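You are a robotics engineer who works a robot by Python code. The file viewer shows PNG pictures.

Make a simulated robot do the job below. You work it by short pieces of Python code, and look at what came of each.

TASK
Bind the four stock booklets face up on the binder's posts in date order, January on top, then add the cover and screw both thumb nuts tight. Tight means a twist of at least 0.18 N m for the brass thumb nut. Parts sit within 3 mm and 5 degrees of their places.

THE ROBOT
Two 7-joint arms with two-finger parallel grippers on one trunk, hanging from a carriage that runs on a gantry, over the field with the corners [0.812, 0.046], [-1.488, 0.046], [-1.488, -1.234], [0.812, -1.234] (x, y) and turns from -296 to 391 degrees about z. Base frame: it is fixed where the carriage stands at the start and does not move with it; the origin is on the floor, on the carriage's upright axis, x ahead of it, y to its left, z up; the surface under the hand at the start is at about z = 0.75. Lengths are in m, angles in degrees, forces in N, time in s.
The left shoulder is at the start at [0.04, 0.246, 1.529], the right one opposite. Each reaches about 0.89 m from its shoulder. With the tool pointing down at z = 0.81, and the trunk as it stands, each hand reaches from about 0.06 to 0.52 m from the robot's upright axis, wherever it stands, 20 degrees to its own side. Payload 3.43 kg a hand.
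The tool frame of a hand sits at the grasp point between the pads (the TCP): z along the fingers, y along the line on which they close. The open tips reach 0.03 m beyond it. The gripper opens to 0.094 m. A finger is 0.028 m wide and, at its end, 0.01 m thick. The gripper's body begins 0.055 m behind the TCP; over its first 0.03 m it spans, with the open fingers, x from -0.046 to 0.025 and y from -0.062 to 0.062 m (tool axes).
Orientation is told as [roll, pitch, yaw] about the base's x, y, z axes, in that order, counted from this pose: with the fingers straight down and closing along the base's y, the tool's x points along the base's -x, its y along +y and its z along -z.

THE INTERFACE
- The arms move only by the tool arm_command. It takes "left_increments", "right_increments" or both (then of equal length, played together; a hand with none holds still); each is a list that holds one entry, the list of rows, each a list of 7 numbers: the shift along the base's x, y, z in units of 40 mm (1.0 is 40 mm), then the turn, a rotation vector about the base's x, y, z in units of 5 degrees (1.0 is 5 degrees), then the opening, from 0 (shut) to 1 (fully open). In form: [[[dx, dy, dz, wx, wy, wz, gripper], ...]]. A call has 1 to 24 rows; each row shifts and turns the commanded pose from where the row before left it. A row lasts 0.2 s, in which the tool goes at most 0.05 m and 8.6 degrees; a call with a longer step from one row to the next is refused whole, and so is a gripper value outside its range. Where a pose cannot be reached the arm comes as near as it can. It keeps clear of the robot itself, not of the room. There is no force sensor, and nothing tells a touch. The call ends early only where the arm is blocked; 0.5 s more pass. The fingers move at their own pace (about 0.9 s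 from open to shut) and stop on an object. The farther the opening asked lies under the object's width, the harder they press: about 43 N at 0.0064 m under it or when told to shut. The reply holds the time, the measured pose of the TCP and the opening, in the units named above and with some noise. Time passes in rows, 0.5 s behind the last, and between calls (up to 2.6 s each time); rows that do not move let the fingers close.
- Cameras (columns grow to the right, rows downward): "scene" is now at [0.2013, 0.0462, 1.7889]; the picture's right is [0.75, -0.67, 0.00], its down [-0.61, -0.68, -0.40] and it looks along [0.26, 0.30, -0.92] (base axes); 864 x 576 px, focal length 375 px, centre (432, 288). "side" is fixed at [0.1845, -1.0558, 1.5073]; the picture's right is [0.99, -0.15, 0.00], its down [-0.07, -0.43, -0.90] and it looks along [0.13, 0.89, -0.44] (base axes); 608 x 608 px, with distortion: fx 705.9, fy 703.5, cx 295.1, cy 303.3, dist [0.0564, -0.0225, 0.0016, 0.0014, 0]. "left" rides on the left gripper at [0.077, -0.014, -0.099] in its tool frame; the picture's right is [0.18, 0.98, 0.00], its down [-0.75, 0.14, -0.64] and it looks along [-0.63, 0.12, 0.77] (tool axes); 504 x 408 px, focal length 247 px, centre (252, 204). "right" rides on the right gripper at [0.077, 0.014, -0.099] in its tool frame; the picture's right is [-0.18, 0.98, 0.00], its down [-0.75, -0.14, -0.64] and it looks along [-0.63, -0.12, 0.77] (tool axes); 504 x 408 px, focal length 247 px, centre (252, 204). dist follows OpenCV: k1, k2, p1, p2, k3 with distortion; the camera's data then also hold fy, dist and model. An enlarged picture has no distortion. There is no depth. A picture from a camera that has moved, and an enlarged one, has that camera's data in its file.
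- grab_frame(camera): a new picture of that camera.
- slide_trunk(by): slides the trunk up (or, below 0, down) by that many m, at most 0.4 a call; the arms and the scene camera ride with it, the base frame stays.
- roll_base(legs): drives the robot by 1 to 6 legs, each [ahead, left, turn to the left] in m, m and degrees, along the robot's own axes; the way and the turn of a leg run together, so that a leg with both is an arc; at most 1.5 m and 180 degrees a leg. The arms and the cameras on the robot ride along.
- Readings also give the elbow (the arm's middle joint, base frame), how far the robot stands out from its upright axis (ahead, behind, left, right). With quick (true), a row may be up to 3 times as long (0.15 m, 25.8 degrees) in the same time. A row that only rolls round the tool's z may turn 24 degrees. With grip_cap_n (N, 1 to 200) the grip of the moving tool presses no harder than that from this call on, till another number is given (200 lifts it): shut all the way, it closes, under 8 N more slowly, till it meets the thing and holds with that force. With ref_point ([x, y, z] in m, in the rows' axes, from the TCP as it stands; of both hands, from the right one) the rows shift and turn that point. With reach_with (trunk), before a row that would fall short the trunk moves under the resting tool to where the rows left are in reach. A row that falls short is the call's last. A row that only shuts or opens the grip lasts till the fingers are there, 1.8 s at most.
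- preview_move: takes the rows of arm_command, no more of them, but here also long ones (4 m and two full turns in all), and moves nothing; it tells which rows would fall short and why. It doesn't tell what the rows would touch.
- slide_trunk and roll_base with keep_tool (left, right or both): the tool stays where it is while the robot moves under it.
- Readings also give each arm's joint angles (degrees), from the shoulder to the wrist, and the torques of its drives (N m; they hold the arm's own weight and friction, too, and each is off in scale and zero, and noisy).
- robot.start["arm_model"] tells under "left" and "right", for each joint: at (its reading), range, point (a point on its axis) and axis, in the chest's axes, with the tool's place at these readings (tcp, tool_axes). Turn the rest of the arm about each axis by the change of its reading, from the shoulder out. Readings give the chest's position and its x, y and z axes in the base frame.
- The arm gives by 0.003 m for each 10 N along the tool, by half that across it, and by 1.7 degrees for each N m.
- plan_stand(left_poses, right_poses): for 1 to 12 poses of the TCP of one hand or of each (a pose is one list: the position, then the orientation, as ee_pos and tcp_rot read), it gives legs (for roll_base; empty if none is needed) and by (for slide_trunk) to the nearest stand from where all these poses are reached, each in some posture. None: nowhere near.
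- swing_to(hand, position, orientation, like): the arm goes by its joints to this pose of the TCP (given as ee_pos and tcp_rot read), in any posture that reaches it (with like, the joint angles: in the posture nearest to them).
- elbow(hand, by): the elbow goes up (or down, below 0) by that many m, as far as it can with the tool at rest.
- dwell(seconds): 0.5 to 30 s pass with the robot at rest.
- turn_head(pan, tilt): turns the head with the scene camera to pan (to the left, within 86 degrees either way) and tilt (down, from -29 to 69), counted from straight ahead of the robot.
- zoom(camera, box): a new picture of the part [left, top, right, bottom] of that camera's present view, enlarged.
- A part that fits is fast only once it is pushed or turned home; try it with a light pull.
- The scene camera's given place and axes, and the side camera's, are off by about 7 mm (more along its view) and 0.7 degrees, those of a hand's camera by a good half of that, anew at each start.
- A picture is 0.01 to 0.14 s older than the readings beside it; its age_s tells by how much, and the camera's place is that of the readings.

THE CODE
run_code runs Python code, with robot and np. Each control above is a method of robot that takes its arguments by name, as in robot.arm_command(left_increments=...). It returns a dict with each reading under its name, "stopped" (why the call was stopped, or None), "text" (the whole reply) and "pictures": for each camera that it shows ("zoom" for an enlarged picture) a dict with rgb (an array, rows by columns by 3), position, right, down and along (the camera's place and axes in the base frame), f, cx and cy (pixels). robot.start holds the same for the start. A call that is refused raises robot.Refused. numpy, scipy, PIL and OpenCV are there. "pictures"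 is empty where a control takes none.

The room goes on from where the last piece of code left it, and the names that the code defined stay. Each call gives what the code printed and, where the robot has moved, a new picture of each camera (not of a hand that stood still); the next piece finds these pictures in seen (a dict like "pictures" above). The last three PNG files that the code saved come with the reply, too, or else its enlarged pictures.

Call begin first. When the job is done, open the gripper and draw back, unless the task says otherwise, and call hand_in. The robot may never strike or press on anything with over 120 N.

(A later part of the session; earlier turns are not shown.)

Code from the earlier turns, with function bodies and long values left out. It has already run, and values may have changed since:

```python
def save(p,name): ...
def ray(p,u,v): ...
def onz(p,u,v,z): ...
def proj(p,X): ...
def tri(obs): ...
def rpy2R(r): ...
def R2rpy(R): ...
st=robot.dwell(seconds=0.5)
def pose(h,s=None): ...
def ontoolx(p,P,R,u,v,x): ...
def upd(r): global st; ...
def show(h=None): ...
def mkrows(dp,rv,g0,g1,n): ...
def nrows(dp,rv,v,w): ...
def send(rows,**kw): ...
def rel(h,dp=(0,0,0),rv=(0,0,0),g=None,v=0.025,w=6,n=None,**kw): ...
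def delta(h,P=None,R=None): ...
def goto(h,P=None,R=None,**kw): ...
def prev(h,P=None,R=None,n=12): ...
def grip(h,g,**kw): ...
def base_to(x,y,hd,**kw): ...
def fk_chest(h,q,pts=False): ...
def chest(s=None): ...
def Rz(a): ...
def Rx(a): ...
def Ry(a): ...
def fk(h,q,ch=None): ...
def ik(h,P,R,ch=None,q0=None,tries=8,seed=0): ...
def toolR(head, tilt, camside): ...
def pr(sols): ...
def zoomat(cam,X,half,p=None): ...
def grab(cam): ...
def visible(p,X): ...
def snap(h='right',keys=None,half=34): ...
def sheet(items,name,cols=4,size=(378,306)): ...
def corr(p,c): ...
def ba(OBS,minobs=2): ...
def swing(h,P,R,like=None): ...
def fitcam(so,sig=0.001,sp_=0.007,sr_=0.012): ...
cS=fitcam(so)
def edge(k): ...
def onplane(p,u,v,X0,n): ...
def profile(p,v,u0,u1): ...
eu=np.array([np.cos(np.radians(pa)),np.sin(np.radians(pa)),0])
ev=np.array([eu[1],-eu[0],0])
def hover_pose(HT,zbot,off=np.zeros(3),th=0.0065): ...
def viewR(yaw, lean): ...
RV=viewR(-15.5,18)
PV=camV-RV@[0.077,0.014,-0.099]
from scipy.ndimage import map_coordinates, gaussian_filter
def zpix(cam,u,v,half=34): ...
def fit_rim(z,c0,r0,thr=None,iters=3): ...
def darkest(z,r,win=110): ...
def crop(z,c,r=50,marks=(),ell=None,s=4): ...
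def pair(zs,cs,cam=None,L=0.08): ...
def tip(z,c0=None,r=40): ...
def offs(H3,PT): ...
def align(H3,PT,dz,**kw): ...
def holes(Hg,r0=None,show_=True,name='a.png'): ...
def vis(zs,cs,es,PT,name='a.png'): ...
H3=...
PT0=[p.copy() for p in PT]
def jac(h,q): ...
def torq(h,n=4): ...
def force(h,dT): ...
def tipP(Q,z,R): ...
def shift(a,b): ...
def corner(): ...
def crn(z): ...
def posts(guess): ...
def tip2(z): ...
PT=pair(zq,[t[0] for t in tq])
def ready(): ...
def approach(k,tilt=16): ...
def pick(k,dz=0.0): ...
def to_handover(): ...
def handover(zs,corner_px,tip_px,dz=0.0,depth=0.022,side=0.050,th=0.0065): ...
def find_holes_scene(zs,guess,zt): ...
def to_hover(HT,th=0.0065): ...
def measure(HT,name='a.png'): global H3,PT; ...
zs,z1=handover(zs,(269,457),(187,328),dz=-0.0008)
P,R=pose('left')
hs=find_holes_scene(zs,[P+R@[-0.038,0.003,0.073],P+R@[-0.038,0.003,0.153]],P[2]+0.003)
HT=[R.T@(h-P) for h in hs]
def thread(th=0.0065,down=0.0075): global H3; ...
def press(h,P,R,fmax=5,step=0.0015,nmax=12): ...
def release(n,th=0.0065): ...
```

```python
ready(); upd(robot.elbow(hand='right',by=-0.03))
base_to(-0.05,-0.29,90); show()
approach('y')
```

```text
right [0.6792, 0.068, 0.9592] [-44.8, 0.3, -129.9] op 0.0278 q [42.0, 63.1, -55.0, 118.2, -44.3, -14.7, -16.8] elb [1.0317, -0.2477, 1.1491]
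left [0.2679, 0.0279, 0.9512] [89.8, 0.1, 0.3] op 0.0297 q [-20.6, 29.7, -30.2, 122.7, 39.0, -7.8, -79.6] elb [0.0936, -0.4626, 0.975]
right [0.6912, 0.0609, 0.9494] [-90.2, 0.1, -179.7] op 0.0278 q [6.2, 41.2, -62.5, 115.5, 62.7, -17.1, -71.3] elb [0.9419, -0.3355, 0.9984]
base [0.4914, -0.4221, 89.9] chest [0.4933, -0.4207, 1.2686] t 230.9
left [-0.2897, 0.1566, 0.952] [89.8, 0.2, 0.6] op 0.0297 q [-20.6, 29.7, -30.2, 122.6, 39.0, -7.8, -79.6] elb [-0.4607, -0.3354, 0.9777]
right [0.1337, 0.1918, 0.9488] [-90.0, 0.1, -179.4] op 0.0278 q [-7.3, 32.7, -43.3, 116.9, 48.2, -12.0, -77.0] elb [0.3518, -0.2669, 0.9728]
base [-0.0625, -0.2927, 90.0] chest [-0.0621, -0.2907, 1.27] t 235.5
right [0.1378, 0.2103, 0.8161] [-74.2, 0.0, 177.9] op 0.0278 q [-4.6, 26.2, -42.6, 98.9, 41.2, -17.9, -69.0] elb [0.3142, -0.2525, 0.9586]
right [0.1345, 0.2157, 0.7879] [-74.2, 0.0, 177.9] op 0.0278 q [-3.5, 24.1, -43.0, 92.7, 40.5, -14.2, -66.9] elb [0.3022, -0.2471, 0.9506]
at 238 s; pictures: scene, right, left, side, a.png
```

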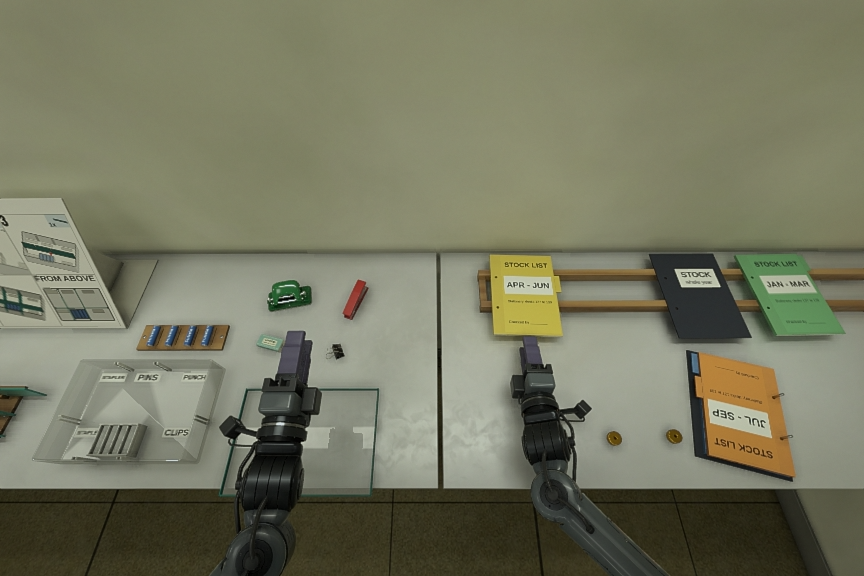

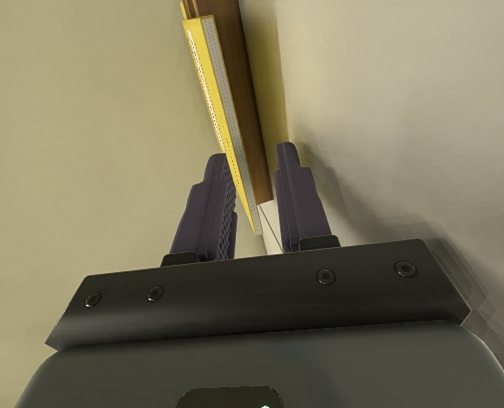

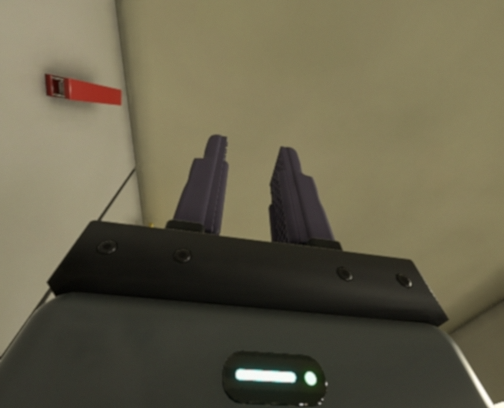

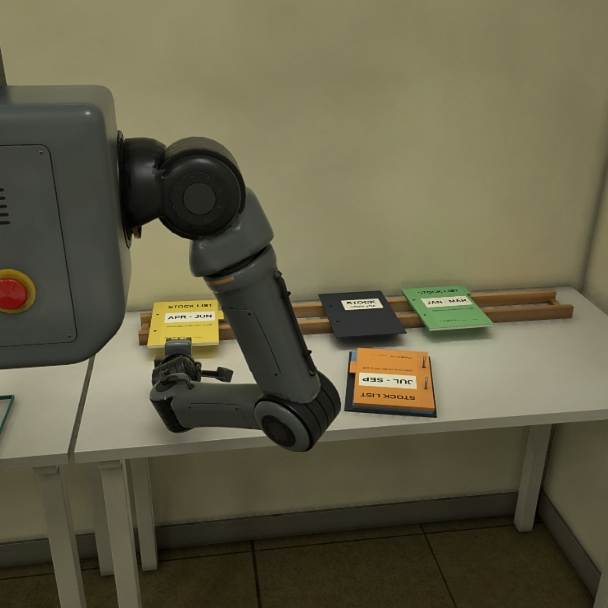

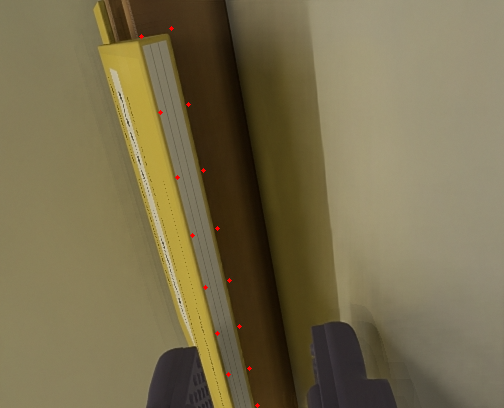

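```python
pick('y',0.0005)
assert 0.005<st['right_opening']<0.008
zs=to_handover()
```

```text
right [0.1372, 0.2581, 0.7861] [-74.2, 0.0, 177.9] op 0.0278 q [1.9, 22.0, -41.7, 86.6, 36.4, -14.6, -64.9] elb [0.292, -0.2153, 0.9499]
right [0.1372, 0.2608, 0.8075] [-81.8, 0.2, 177.7] op 0.0063 q [2.0, 21.3, -42.3, 85.6, 40.7, -7.2, -65.8] elb [0.2869, -0.2162, 0.9466]
right [0.1374, 0.2444, 0.8575] [-82.0, 0.1, 177.6] op 0.0063 q [-0.4, 25.7, -42.8, 98.0, 42.9, -14.0, -69.6] elb [0.31, -0.226, 0.9572]
left [0.275, 0.0308, 0.9526] [89.8, 0.1, 0.8] op 0.0297 q [-20.6, 29.7, -30.3, 122.6, 39.0, -7.7, -79.6] elb [0.1036, -0.4612, 0.9779]
right [0.7009, 0.0683, 0.9501] [-89.6, -0.1, -179.8] op 0.0063 q [-7.5, 32.8, -42.9, 117.3, 48.4, -12.7, -77.0] elb [0.9142, -0.3863, 0.9724]
base [0.508, -0.4149, 90.4] chest [0.5049, -0.4156, 1.2686] t 249.2
left [0.2988, -0.043, 0.9507] [89.6, 0.1, -90.1] op 0.0297 q [15.8, 64.8, -45.1, 101.5, -33.6, 55.9, -60.9] elb [-0.0433, -0.3143, 1.1197]
right [0.5884, -0.0186, 0.9489] [-90.0, 0.0, -89.7] op 0.0063 q [25.9, 54.2, -57.4, 103.6, -24.8, 42.1, -54.0] elb [1.004, -0.2587, 1.0806]
base [0.5083, -0.415, 90.4] chest [0.5049, -0.4157, 1.2686] t 258.0
at 258 s; pictures: scene, right, left, side, a.png, b.png
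```

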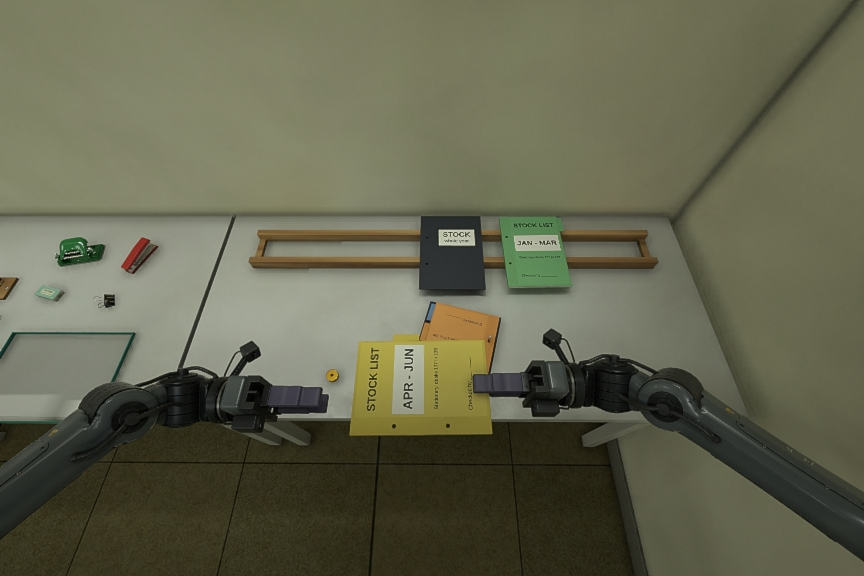

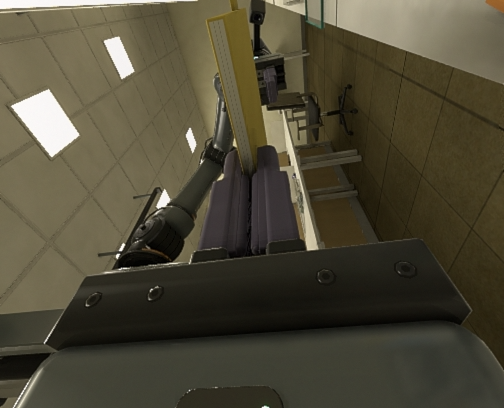

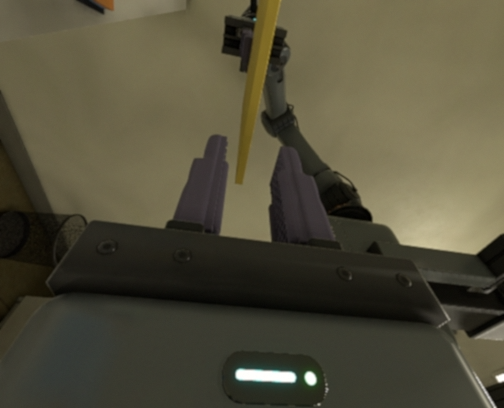

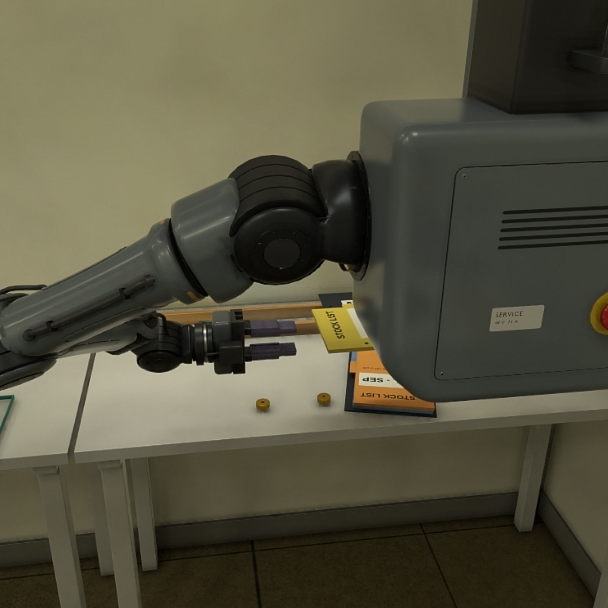

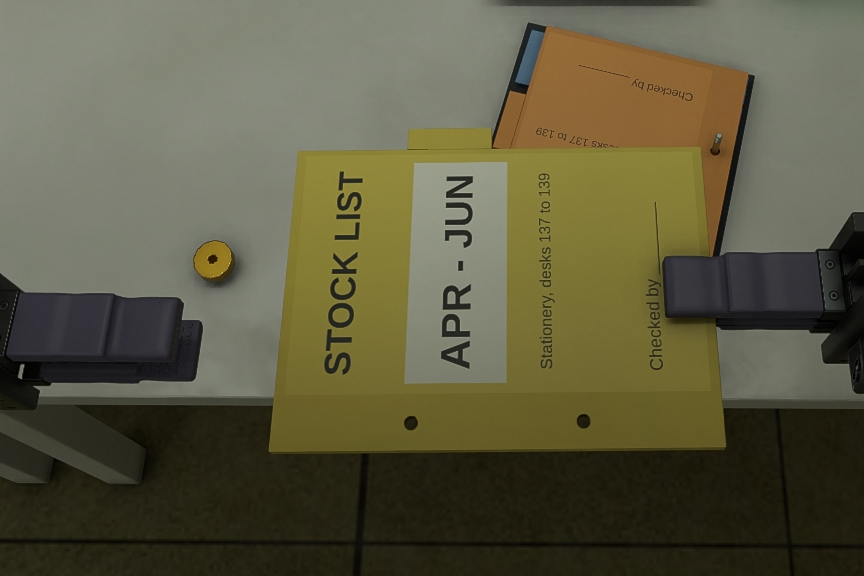

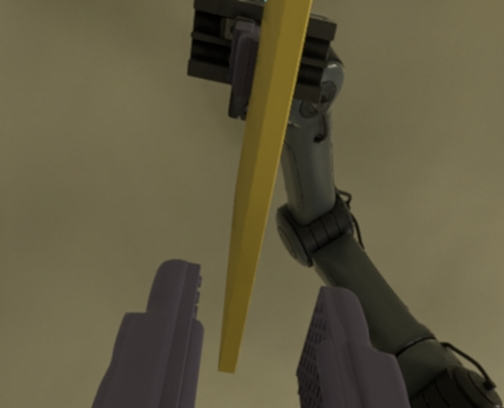

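```python
zs,z1=handover(zs,(269,451),(182,329),dz=-0.0005,depth=0.023)
P,R=pose('left')
hs=find_holes_scene(zs,[P+R@[-0.036,0.003,0.073],P+R@[-0.036,0.003,0.153]],P[2]+0.003); HT=[R.T@(h-P) for h in hs]; print(HT)
assert abs(np.linalg.norm(HT[0]-HT[1])-0.08)<0.002
to_hover(HT); measure(HT,'b.png')
assert np.linalg.norm(offs(PT,PT0)[0][:2])<0.003 and abs(PT[0][2]-0.793)<0.003 and abs(H3[0][2]-0.819)<0.005
thread()
```

```text
corner [ 0.3732 -0.0928  0.9521] tip [ 0.3314 -0.0429  0.9747]
[ 0.0648  0.0011 -0.0005]
left [0.3631, -0.0431, 0.9487] [90.2, -0.1, -90.2] op 0.0063 q [16.7, 58.2, -46.3, 104.6, -32.8, 47.2, -59.1] elb [-0.0182, -0.3025, 1.0872]
[array([-0.0373,  0.0031,  0.0743]), array([-0.0362,  0.0032,  0.1546])]
right [0.6787, 0.0571, 0.9691] [-55.4, 0.0, -110.3] op 0.0305 q [37.5, 65.3, -51.9, 113.5, -40.2, 8.4, -34.7] elb [1.0479, -0.2524, 1.1499]
left [0.5145, -0.0046, 0.8162] [89.8, 0.1, -16.4] op 0.0063 q [-13.3, 7.1, -47.4, 90.1, 31.6, 14.5, -87.2] elb [0.2404, -0.4341, 0.9341]
right [0.6456, 0.0654, 0.8747] [0.3, 17.9, -15.5] op 0.0941 q [66.7, 42.8, -82.9, 99.8, -66.5, -12.0, -113.4] elb [0.9557, -0.1209, 1.1626]
[(array([249.6232, 213.569 ]), np.float64(22.736210219877808)), (array([248.6813, 208.4507]), np.float64(24.64417299969047))]
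posts [array([0.5978, 0.0517, 0.7926]), array([0.6184, 0.129 , 0.7926])] (array([-0.0007,  0.0006, -0.0004]), np.float64(-0.48492722412745376))
holes [array([0.5739, 0.0567, 0.8179]), array([0.5955, 0.1337, 0.8179])] (array([ 0.0234, -0.0048, -0.0253]), np.float64(0.8073838169696376))
move [ 24.8059  -5.8164 -14.766 ] turn 0.8073838169696376
[-1.2508  0.3726 -9.7998] -0.3316167229349346
[-0.4057 -0.3007 -9.0622] -0.31430478811563856
left [0.5395, -0.0084, 0.7925] [89.7, 0.2, -15.4] op 0.0063 q [-12.5, 2.0, -48.1, 82.4, 33.3, 18.7, -87.5] elb [0.2723, -0.4306, 0.9311]
[array([0.5983, 0.0515, 0.7939]), array([0.6185, 0.1289, 0.7939])] (array([-0.0003,  0.0002, -0.0013]), np.float64(-0.31995907109910776))
at 279 s; pictures: scene, right, left, side, b.png, a.png
```

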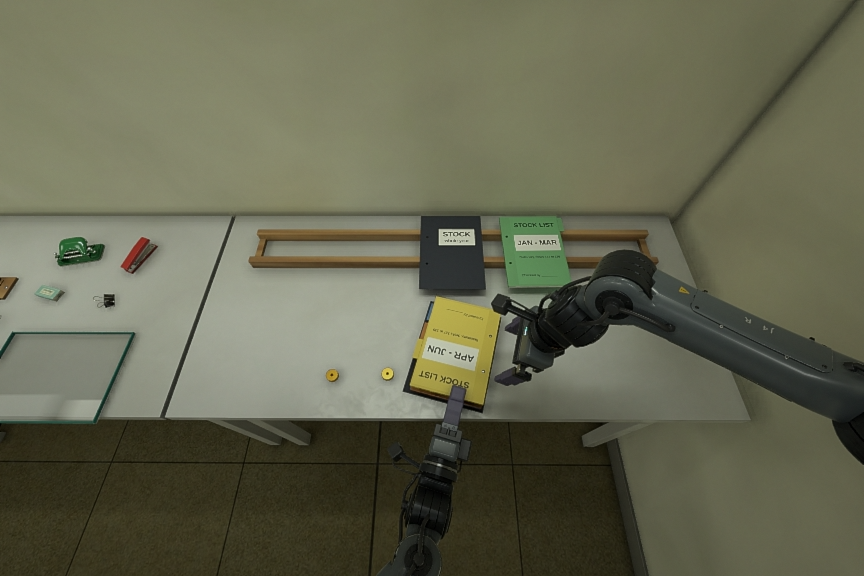

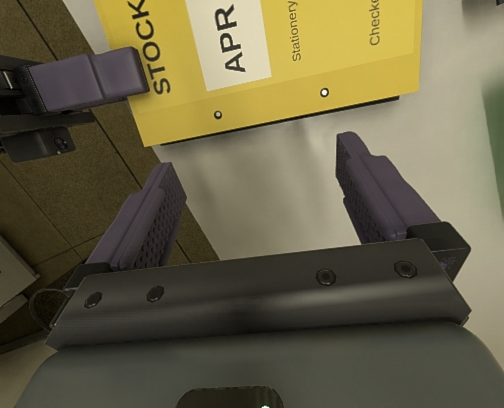

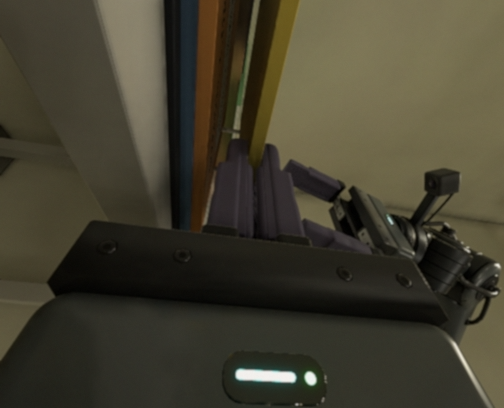

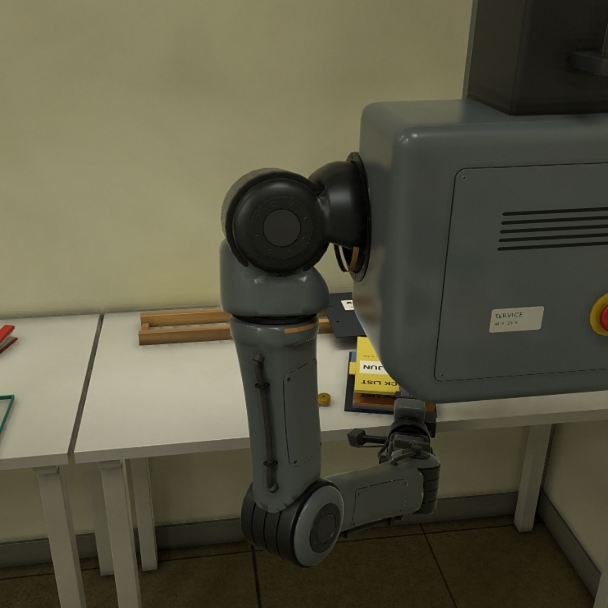

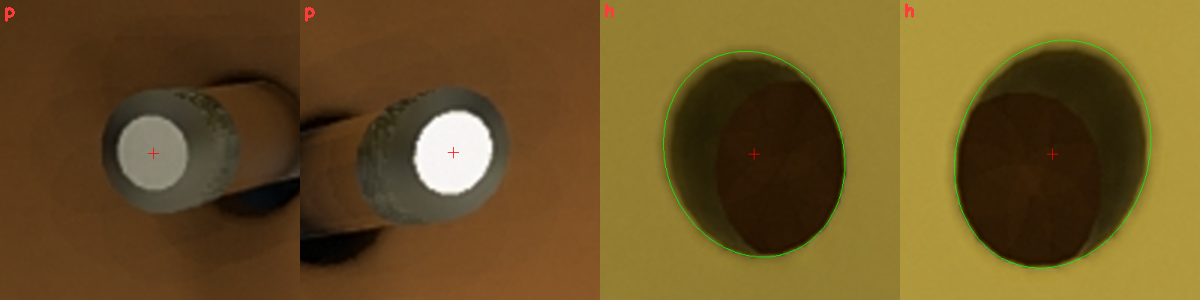

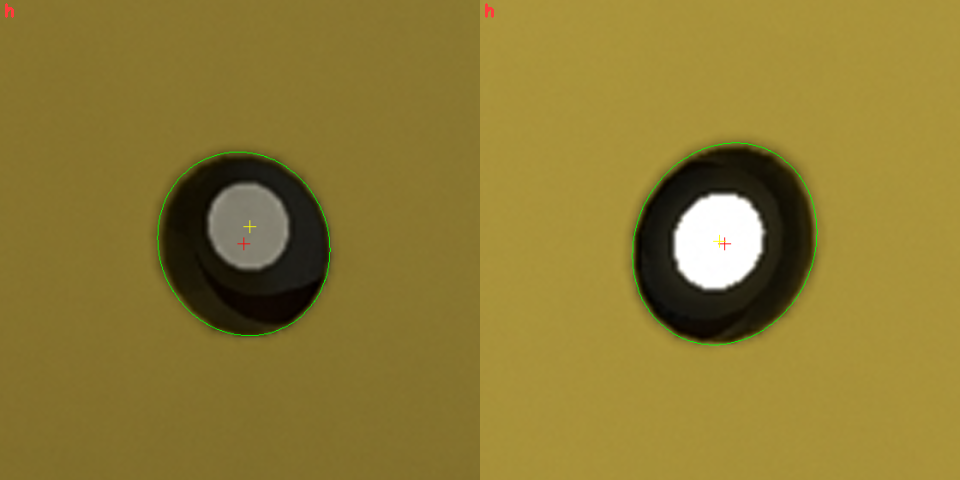

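```python
rel('left',[0,0,-0.0062],-2.5*ev,n=8); show('left')
release(2)
```

```text
left [0.5402, -0.0093, 0.7859] [87.3, 0.2, -15.4] op 0.0063 q [-12.5, 2.0, -47.9, 82.5, 32.9, 16.3, -87.5] elb [0.2723, -0.4306, 0.9311]
left [0.541, -0.0087, 0.7898] [87.5, 0.2, -15.4] op 0.0164 q [-12.7, 2.1, -48.1, 83.3, 33.1, 16.0, -88.0] elb [0.2698, -0.4311, 0.9336]
[0.6032, 0.177, 0.8106] [-0.1 -0.  -0.1]
[0.6059, 0.1764, 0.8097] [ 0.1 -0.1  0.3]
[0.6059, 0.1764, 0.8096] [ 0.3 -1.2  3.2]
[0.6059, 0.1767, 0.8095] [ 1.  -3.6  7. ]
[-0.6726  0.6815]
left [0.5275, -0.0518, 0.7906] [87.8, 0.2, -15.4] op 0.0161 q [-18.0, 5.6, -49.7, 88.3, 34.9, 17.9, -88.7] elb [0.2496, -0.466, 0.9397]
[(array([251.0272, 204.0025]), np.float64(22.680140565547774)), (array([253.0983, 196.4893]), np.float64(24.410573670769317))]
[array([0.5969, 0.0525, 0.7928]), array([0.6174, 0.1298, 0.7928])] (array([ 0.0003, -0.0002, -0.0006]), np.float64(-0.5579449661469594))
at 299 s; pictures: scene, right, left, side, b.png, a.png
```

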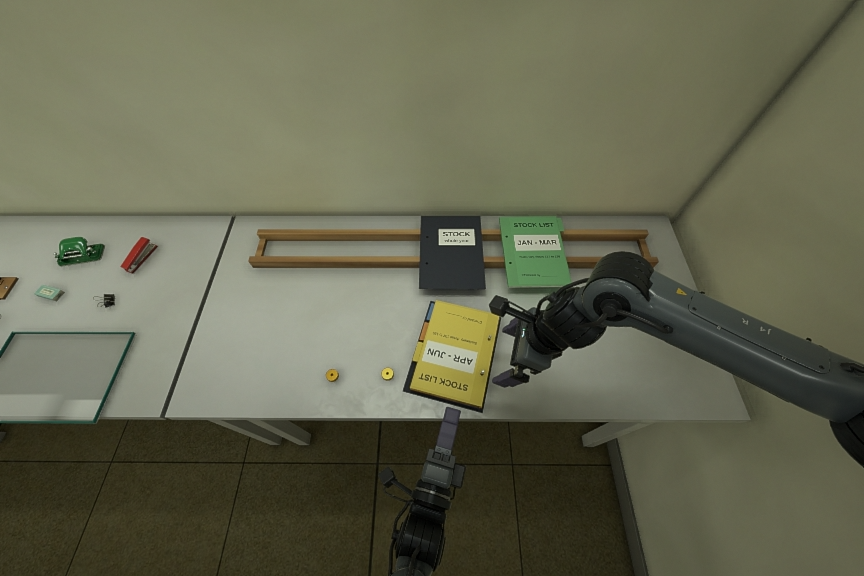

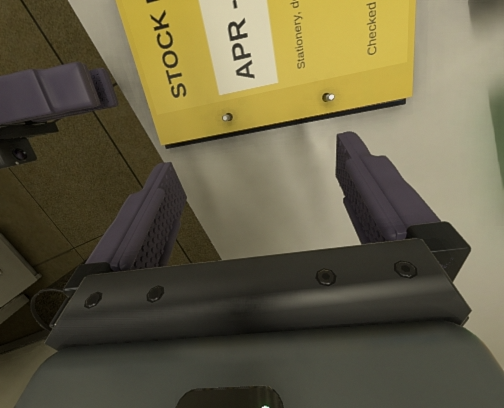

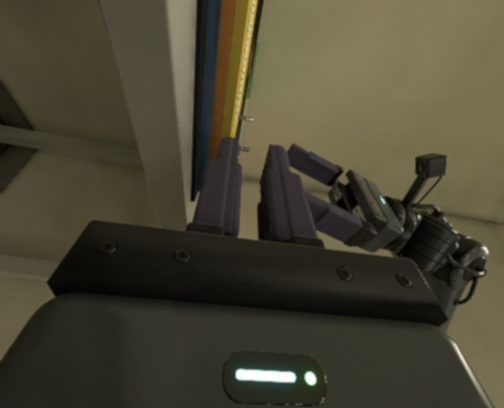

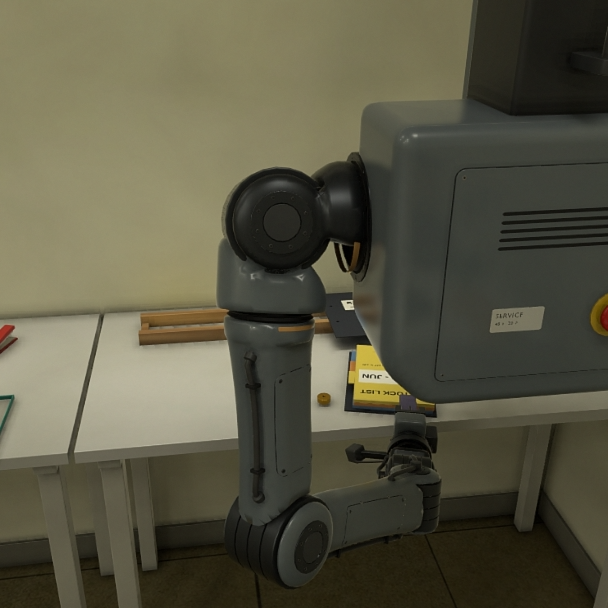

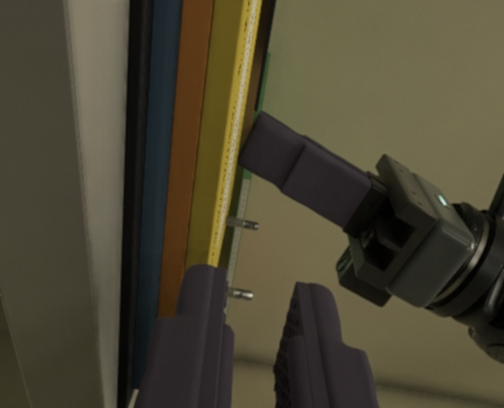

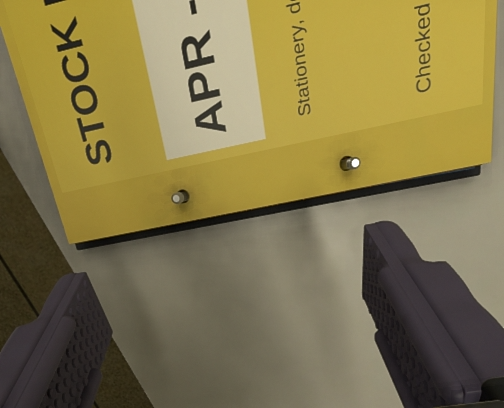

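```python
ready(); upd(robot.elbow(hand='right',by=-0.04))
base_to(0.53,-0.29,90); show()
approach('g')
```

```text
right [0.6858, 0.0711, 0.961] [-45.1, -0.2, -129.9] op 0.028 q [45.2, 65.0, -60.2, 119.6, -41.1, -14.4, -14.9] elb [1.0456, -0.2408, 1.1631]
left [0.2763, 0.0342, 0.9514] [89.9, -0.2, 0.0] op 0.0305 q [-20.9, 28.3, -28.7, 121.9, 36.4, -7.0, -79.4] elb [0.113, -0.4637, 0.9738]
right [0.6976, 0.0658, 0.9492] [-89.9, -0.1, 179.6] op 0.028 q [9.5, 41.4, -67.4, 115.0, 67.2, -18.8, -71.3] elb [0.9535, -0.3117, 1.0029]
base [0.5082, -0.415, 90.4] chest [0.5038, -0.4159, 1.2702] t 311.0
left [0.3007, 0.1585, 0.9506] [89.9, -0.2, 0.3] op 0.0305 q [-20.9, 28.3, -28.7, 121.9, 36.4, -7.0, -79.4] elb [0.1337, -0.3399, 0.9741]
right [0.7214, 0.1933, 0.9486] [-89.9, 0.0, 179.9] op 0.028 q [-8.9, 30.4, -41.5, 116.9, 47.6, -11.4, -78.7] elb [0.9289, -0.2679, 0.9686]
base [0.5265, -0.2907, 91.0] chest [0.5285, -0.2897, 1.2703] t 313.9
right [0.7449, 0.2082, 0.8157] [-73.9, 0.0, -179.2] op 0.028 q [-7.1, 30.2, -39.6, 100.8, 36.4, -16.6, -65.9] elb [0.9263, -0.2577, 0.9639]
right [0.7459, 0.2098, 0.786] [-73.8, 0.0, -179.1] op 0.028 q [-6.1, 28.2, -40.2, 94.7, 35.9, -12.7, -64.2] elb [0.9166, -0.2531, 0.9623]
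at 317 s; pictures: scene, right, left, side, a.png
```

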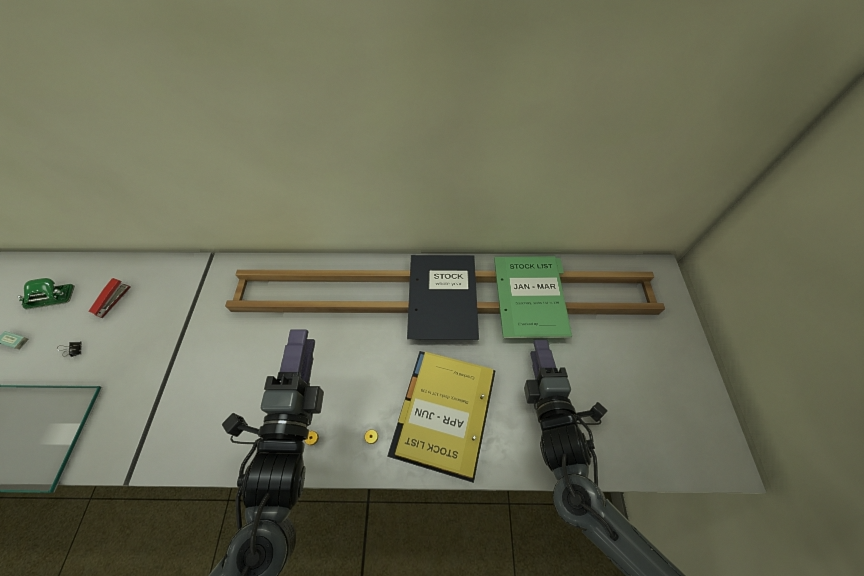

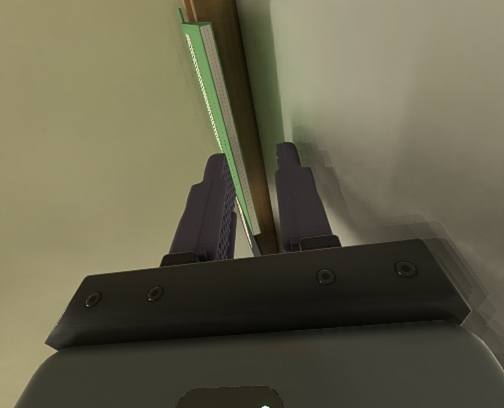

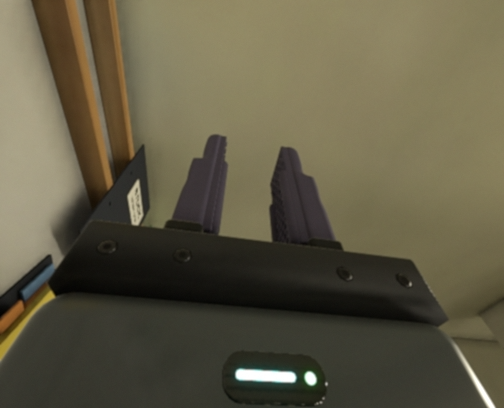

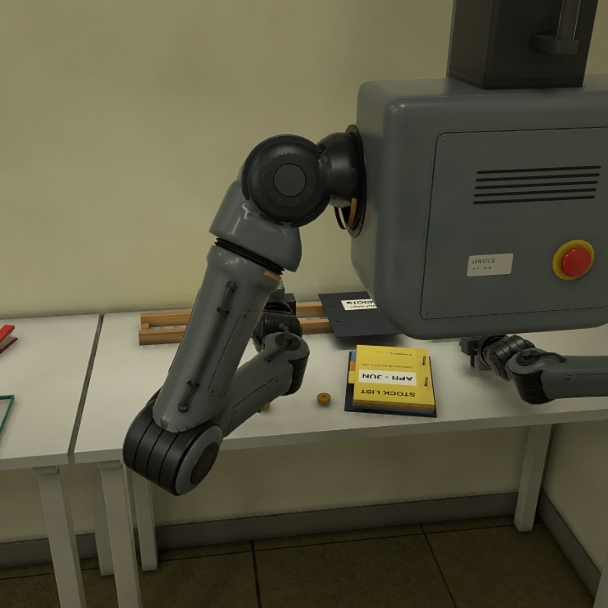

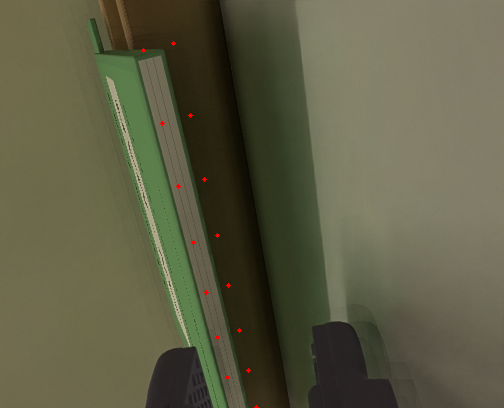

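```python
pick('g',0.002)
assert 0.005<st['right_opening']<0.008
zs=to_handover()
```

```text
right [0.7445, 0.2538, 0.7881] [-73.8, 0.0, -179.1] op 0.028 q [-0.3, 26.0, -39.2, 89.2, 32.0, -13.6, -62.7] elb [0.9051, -0.2247, 0.9568]
right [0.7447, 0.2601, 0.806] [-82.5, 0.0, -179.3] op 0.0064 q [0.1, 24.5, -39.8, 86.4, 36.5, -4.0, -63.1] elb [0.8968, -0.2191, 0.9536]
right [0.7442, 0.2444, 0.856] [-82.1, 0.1, -179.2] op 0.0064 q [-3.0, 28.7, -38.9, 99.1, 37.3, -11.7, -66.8] elb [0.9195, -0.2341, 0.9627]
left [0.2681, 0.0372, 0.9501] [89.9, -0.1, -0.8] op 0.0305 q [-20.9, 28.3, -28.7, 121.9, 36.4, -7.0, -79.4] elb [0.0967, -0.4598, 0.9778]
right [0.6881, 0.0628, 0.9504] [-90.2, -0.1, 179.1] op 0.0064 q [-8.9, 30.8, -41.4, 117.2, 47.4, -11.2, -78.4] elb [0.8917, -0.3997, 0.9691]
base [0.4879, -0.4176, 89.8] chest [0.4887, -0.416, 1.271] t 326.6
left [0.2966, -0.0433, 0.9502] [90.0, 0.1, -90.0] op 0.0305 q [13.6, 63.9, -42.9, 102.7, -33.3, 54.0, -60.5] elb [-0.0519, -0.3125, 1.1122]
right [0.5893, -0.0185, 0.9515] [-90.4, 0.0, -90.0] op 0.0064 q [25.4, 54.6, -55.9, 102.5, -26.6, 44.2, -54.8] elb [0.9961, -0.2717, 1.0814]
base [0.4878, -0.4178, 89.8] chest [0.4895, -0.4165, 1.2715] t 334.9
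at 335 s; pictures: scene, right, left, side, a.png, b.png
```

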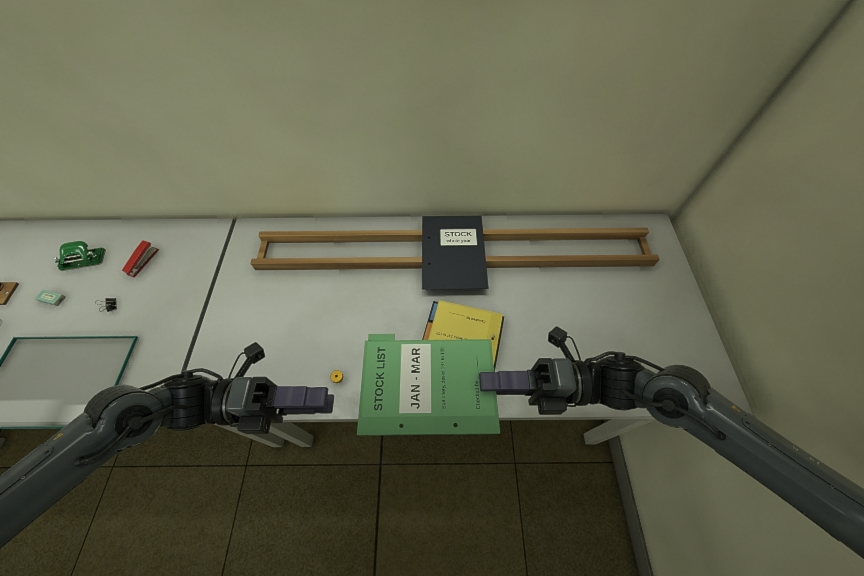

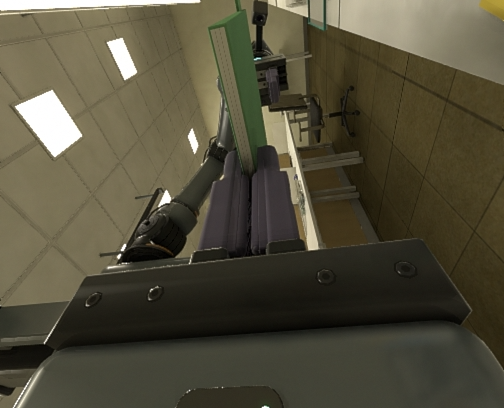

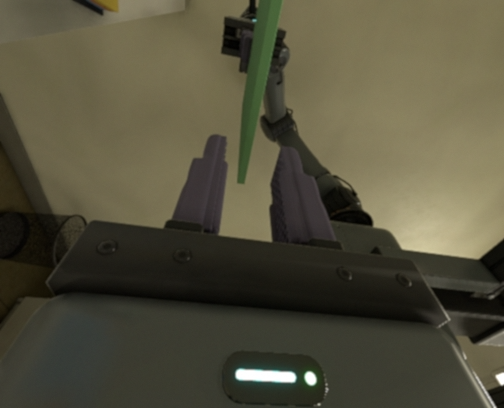

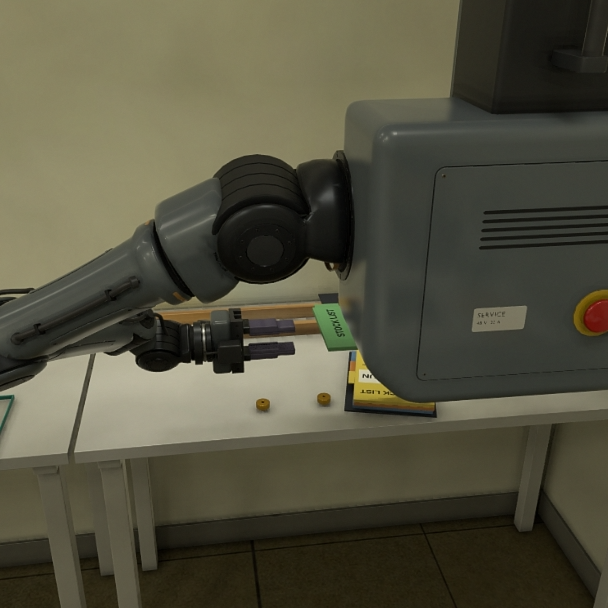

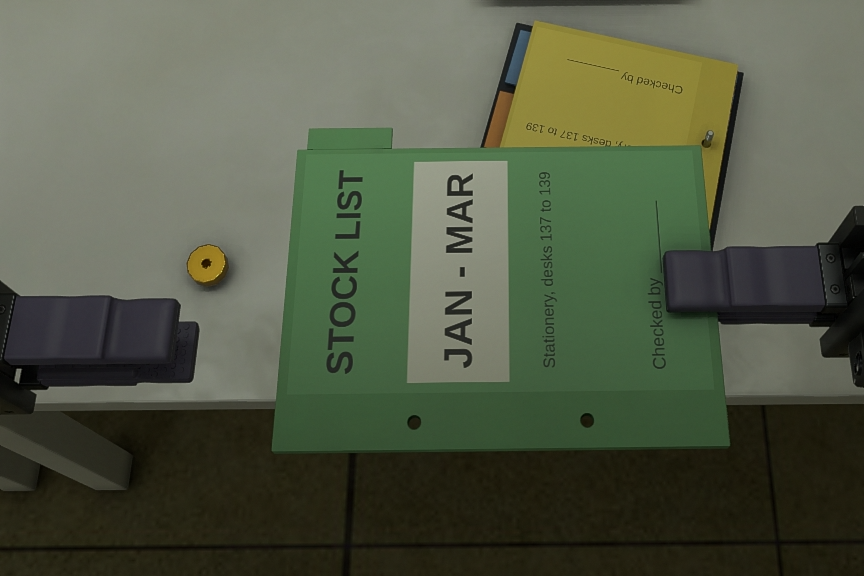

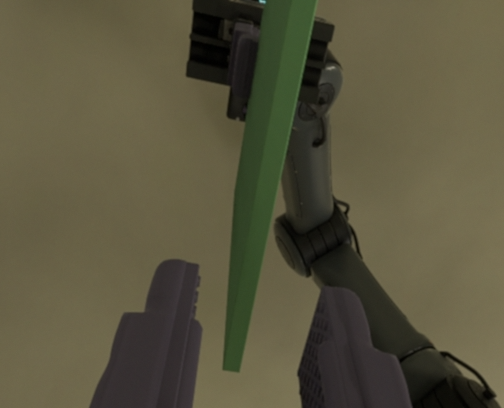

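```python
zs,z1=handover(zs,(272,450),(179,331),dz=0.0008,depth=0.023)
P,R=pose('left')
hs=find_holes_scene(zs,[P+R@[-0.036,0.003,0.073],P+R@[-0.036,0.003,0.153]],P[2]+0.003); HT=[R.T@(h-P) for h in hs]; print(HT)
assert abs(np.linalg.norm(HT[0]-HT[1])-0.08)<0.002
to_hover(HT); measure(HT,'b.png')
assert np.linalg.norm(offs(PT,PT0)[0][:2])<0.003 and abs(PT[0][2]-0.793)<0.003 and abs(H3[0][2]-0.819)<0.005
thread()
save(robot.zoom(camera='left',box=[170,80,320,200])['pictures']['zoom'],'c.png')
```

```text
corner [ 0.3732 -0.0921  0.9547] tip [ 0.3289 -0.0423  0.9742]
[0.0673 0.0012 0.0008]
left [0.3663, -0.0458, 0.9503] [90.1, 0.1, -90.1] op 0.0061 q [15.0, 56.9, -44.7, 106.3, -32.6, 44.0, -58.8] elb [-0.0278, -0.302, 1.0808]
[array([-0.0342,  0.0035,  0.0713]), array([-0.0349,  0.0041,  0.1514])]
right [0.6776, 0.0622, 0.9696] [-54.8, 0.2, -110.0] op 0.0303 q [38.4, 64.4, -51.4, 110.8, -42.7, 10.3, -36.6] elb [1.0304, -0.258, 1.1516]
left [0.5174, -0.0043, 0.8144] [90.0, -0.1, -15.0] op 0.0061 q [-13.7, 3.2, -46.7, 87.5, 32.5, 16.1, -88.9] elb [0.2454, -0.4366, 0.9386]
right [0.6421, 0.0621, 0.8765] [-0.2, 18.0, -15.6] op 0.0936 q [65.6, 43.2, -81.9, 99.0, -66.8, -11.4, -115.6] elb [0.9467, -0.1326, 1.1664]
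[(array([256.7261, 211.7085]), np.float64(22.511093682995384)), (array([260.3876, 203.0471]), np.float64(24.384480051691096))]
posts [array([0.598 , 0.0529, 0.7935]), array([0.6184, 0.1303, 0.7935])] (array([-0.0008, -0.0005, -0.0013]), np.float64(-0.6562862936132805))
holes [array([0.5725, 0.0559, 0.8182]), array([0.5932, 0.1332, 0.8182])] (array([ 0.0254, -0.003 , -0.0247]), np.float64(0.19976916260709504))
move [ 25.7135  -3.256  -14.2361] turn 0.19976916260709504
[ -2.2406  -0.5005 -10.1   ] 0.11072532400214855
[ -1.3098  -1.1492 -10.4642] 0.10800502280845004
[ -0.2241  -0.0365 -11.0328] 0.10066923970640207
left [0.5428, -0.008, 0.7926] [90.0, -0.1, -15.0] op 0.0061 q [-12.1, -1.6, -47.1, 78.6, 33.4, 20.9, -88.2] elb [0.273, -0.4244, 0.9368]
[array([0.5985, 0.052 , 0.7954]), array([0.619 , 0.1293, 0.7954])] (array([-0.0005,  0.0009, -0.0019]), np.float64(0.10443016173241841))
at 357 s; pictures: scene, right, left, side, b.png, a.png, c.png
```

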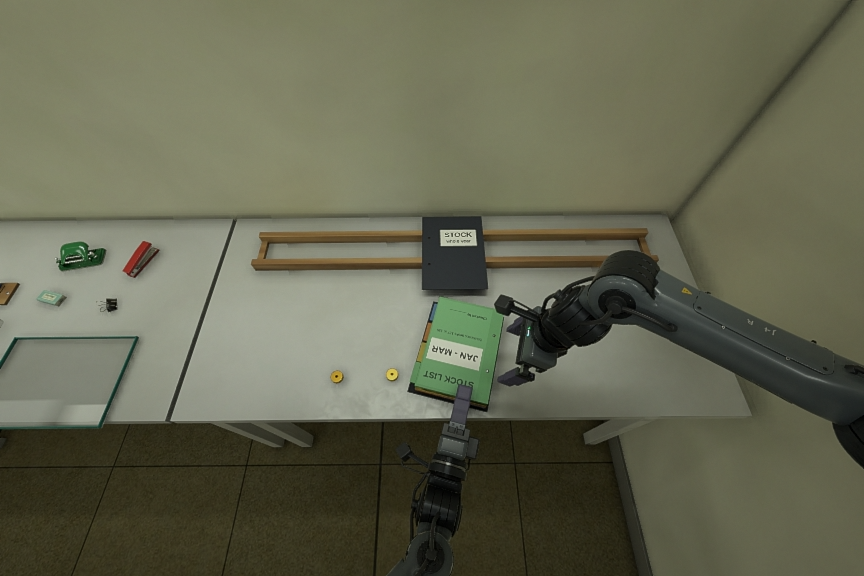

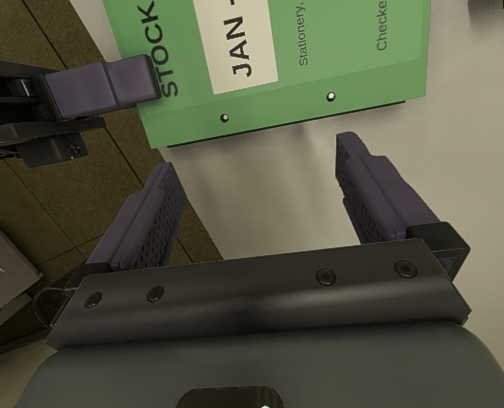

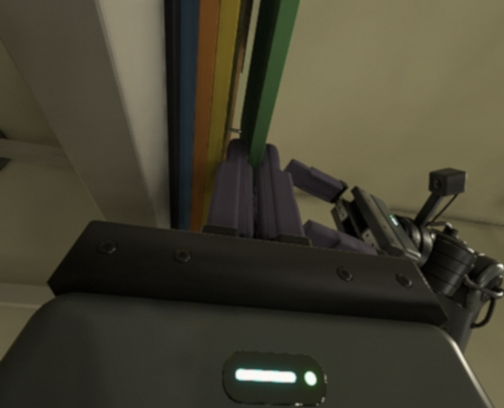

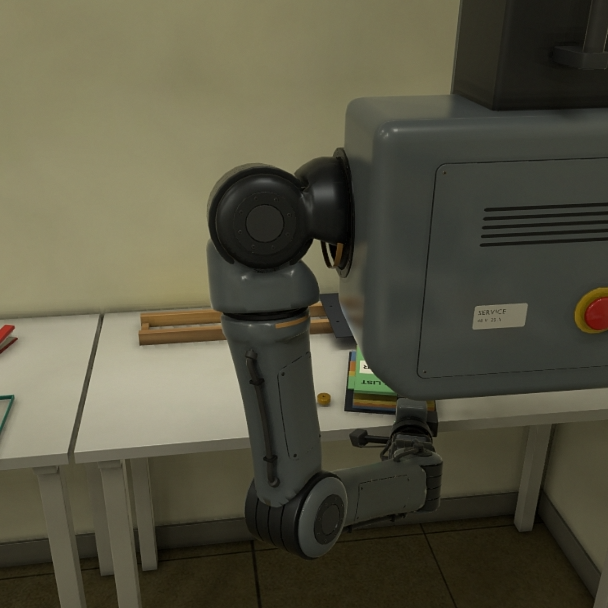

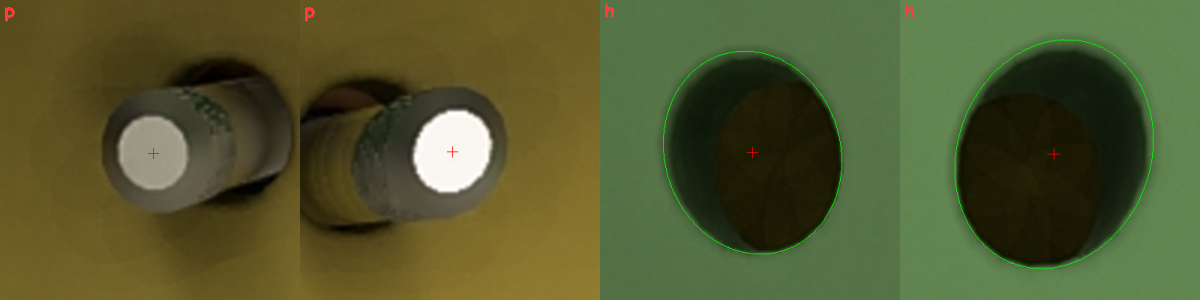

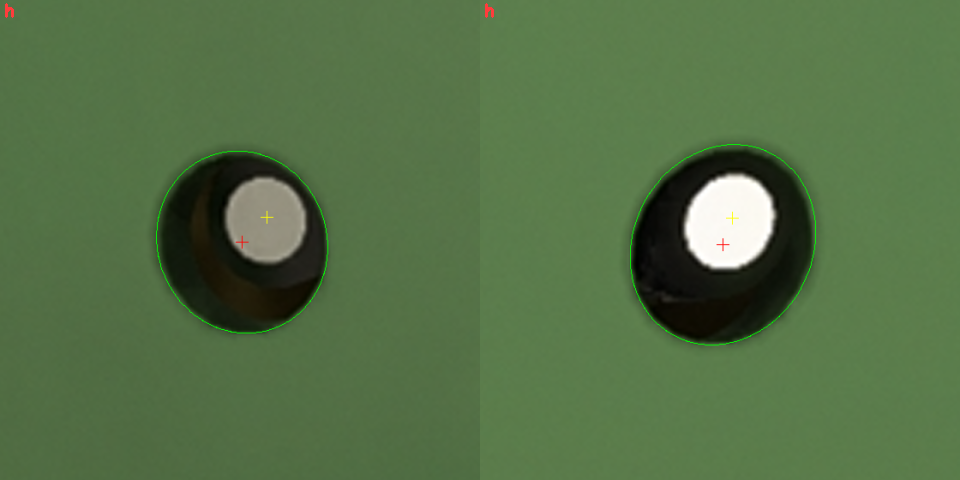

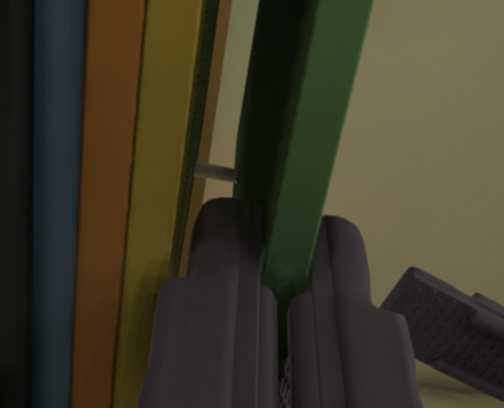

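```python
rel('left',[0,0,0.0012],-2.5*ev,n=8); show('left')
release(3)
```

```text
left [0.5447, -0.0083, 0.7932] [87.7, -0.2, -14.7] op 0.0061 q [-12.5, -1.5, -47.1, 80.3, 33.3, 17.6, -89.1] elb [0.273, -0.4315, 0.9421]
left [0.5465, -0.0078, 0.7948] [87.7, 0.2, -14.7] op 0.0167 q [-12.6, -1.5, -47.4, 80.7, 33.6, 17.4, -89.7] elb [0.2739, -0.4298, 0.9405]
[0.6065, 0.1822, 0.8208] [ 0.2 -0.3  0.4]
[0.6059, 0.1826, 0.819] [ 0.2 -0.5  0.3]
[0.6058, 0.1815, 0.8163] [ 0.3 -0.3  0.6]
[0.6064, 0.1822, 0.8158] [ 1.1 -2.6  4.7]
[0.6064, 0.1825, 0.8157] [ 0.9 -4.5  7.3]
[-0.181  -2.4332]
left [0.5331, -0.0516, 0.7968] [87.8, 0.2, -14.7] op 0.0164 q [-18.0, 1.8, -49.2, 85.7, 35.4, 19.2, -90.4] elb [0.2549, -0.4606, 0.9459]
[(array([253.5423, 211.908 ]), np.float64(22.623931952327283)), (array([255.0931, 205.2576]), np.float64(24.253590861306396))]
[array([0.5979, 0.0524, 0.7931]), array([0.6184, 0.1297, 0.7931])] (array([-0.0007, -0.0001, -0.0009]), np.float64(-0.5235300922493368))
at 378 s; pictures: scene, left, side, b.png, a.png
```

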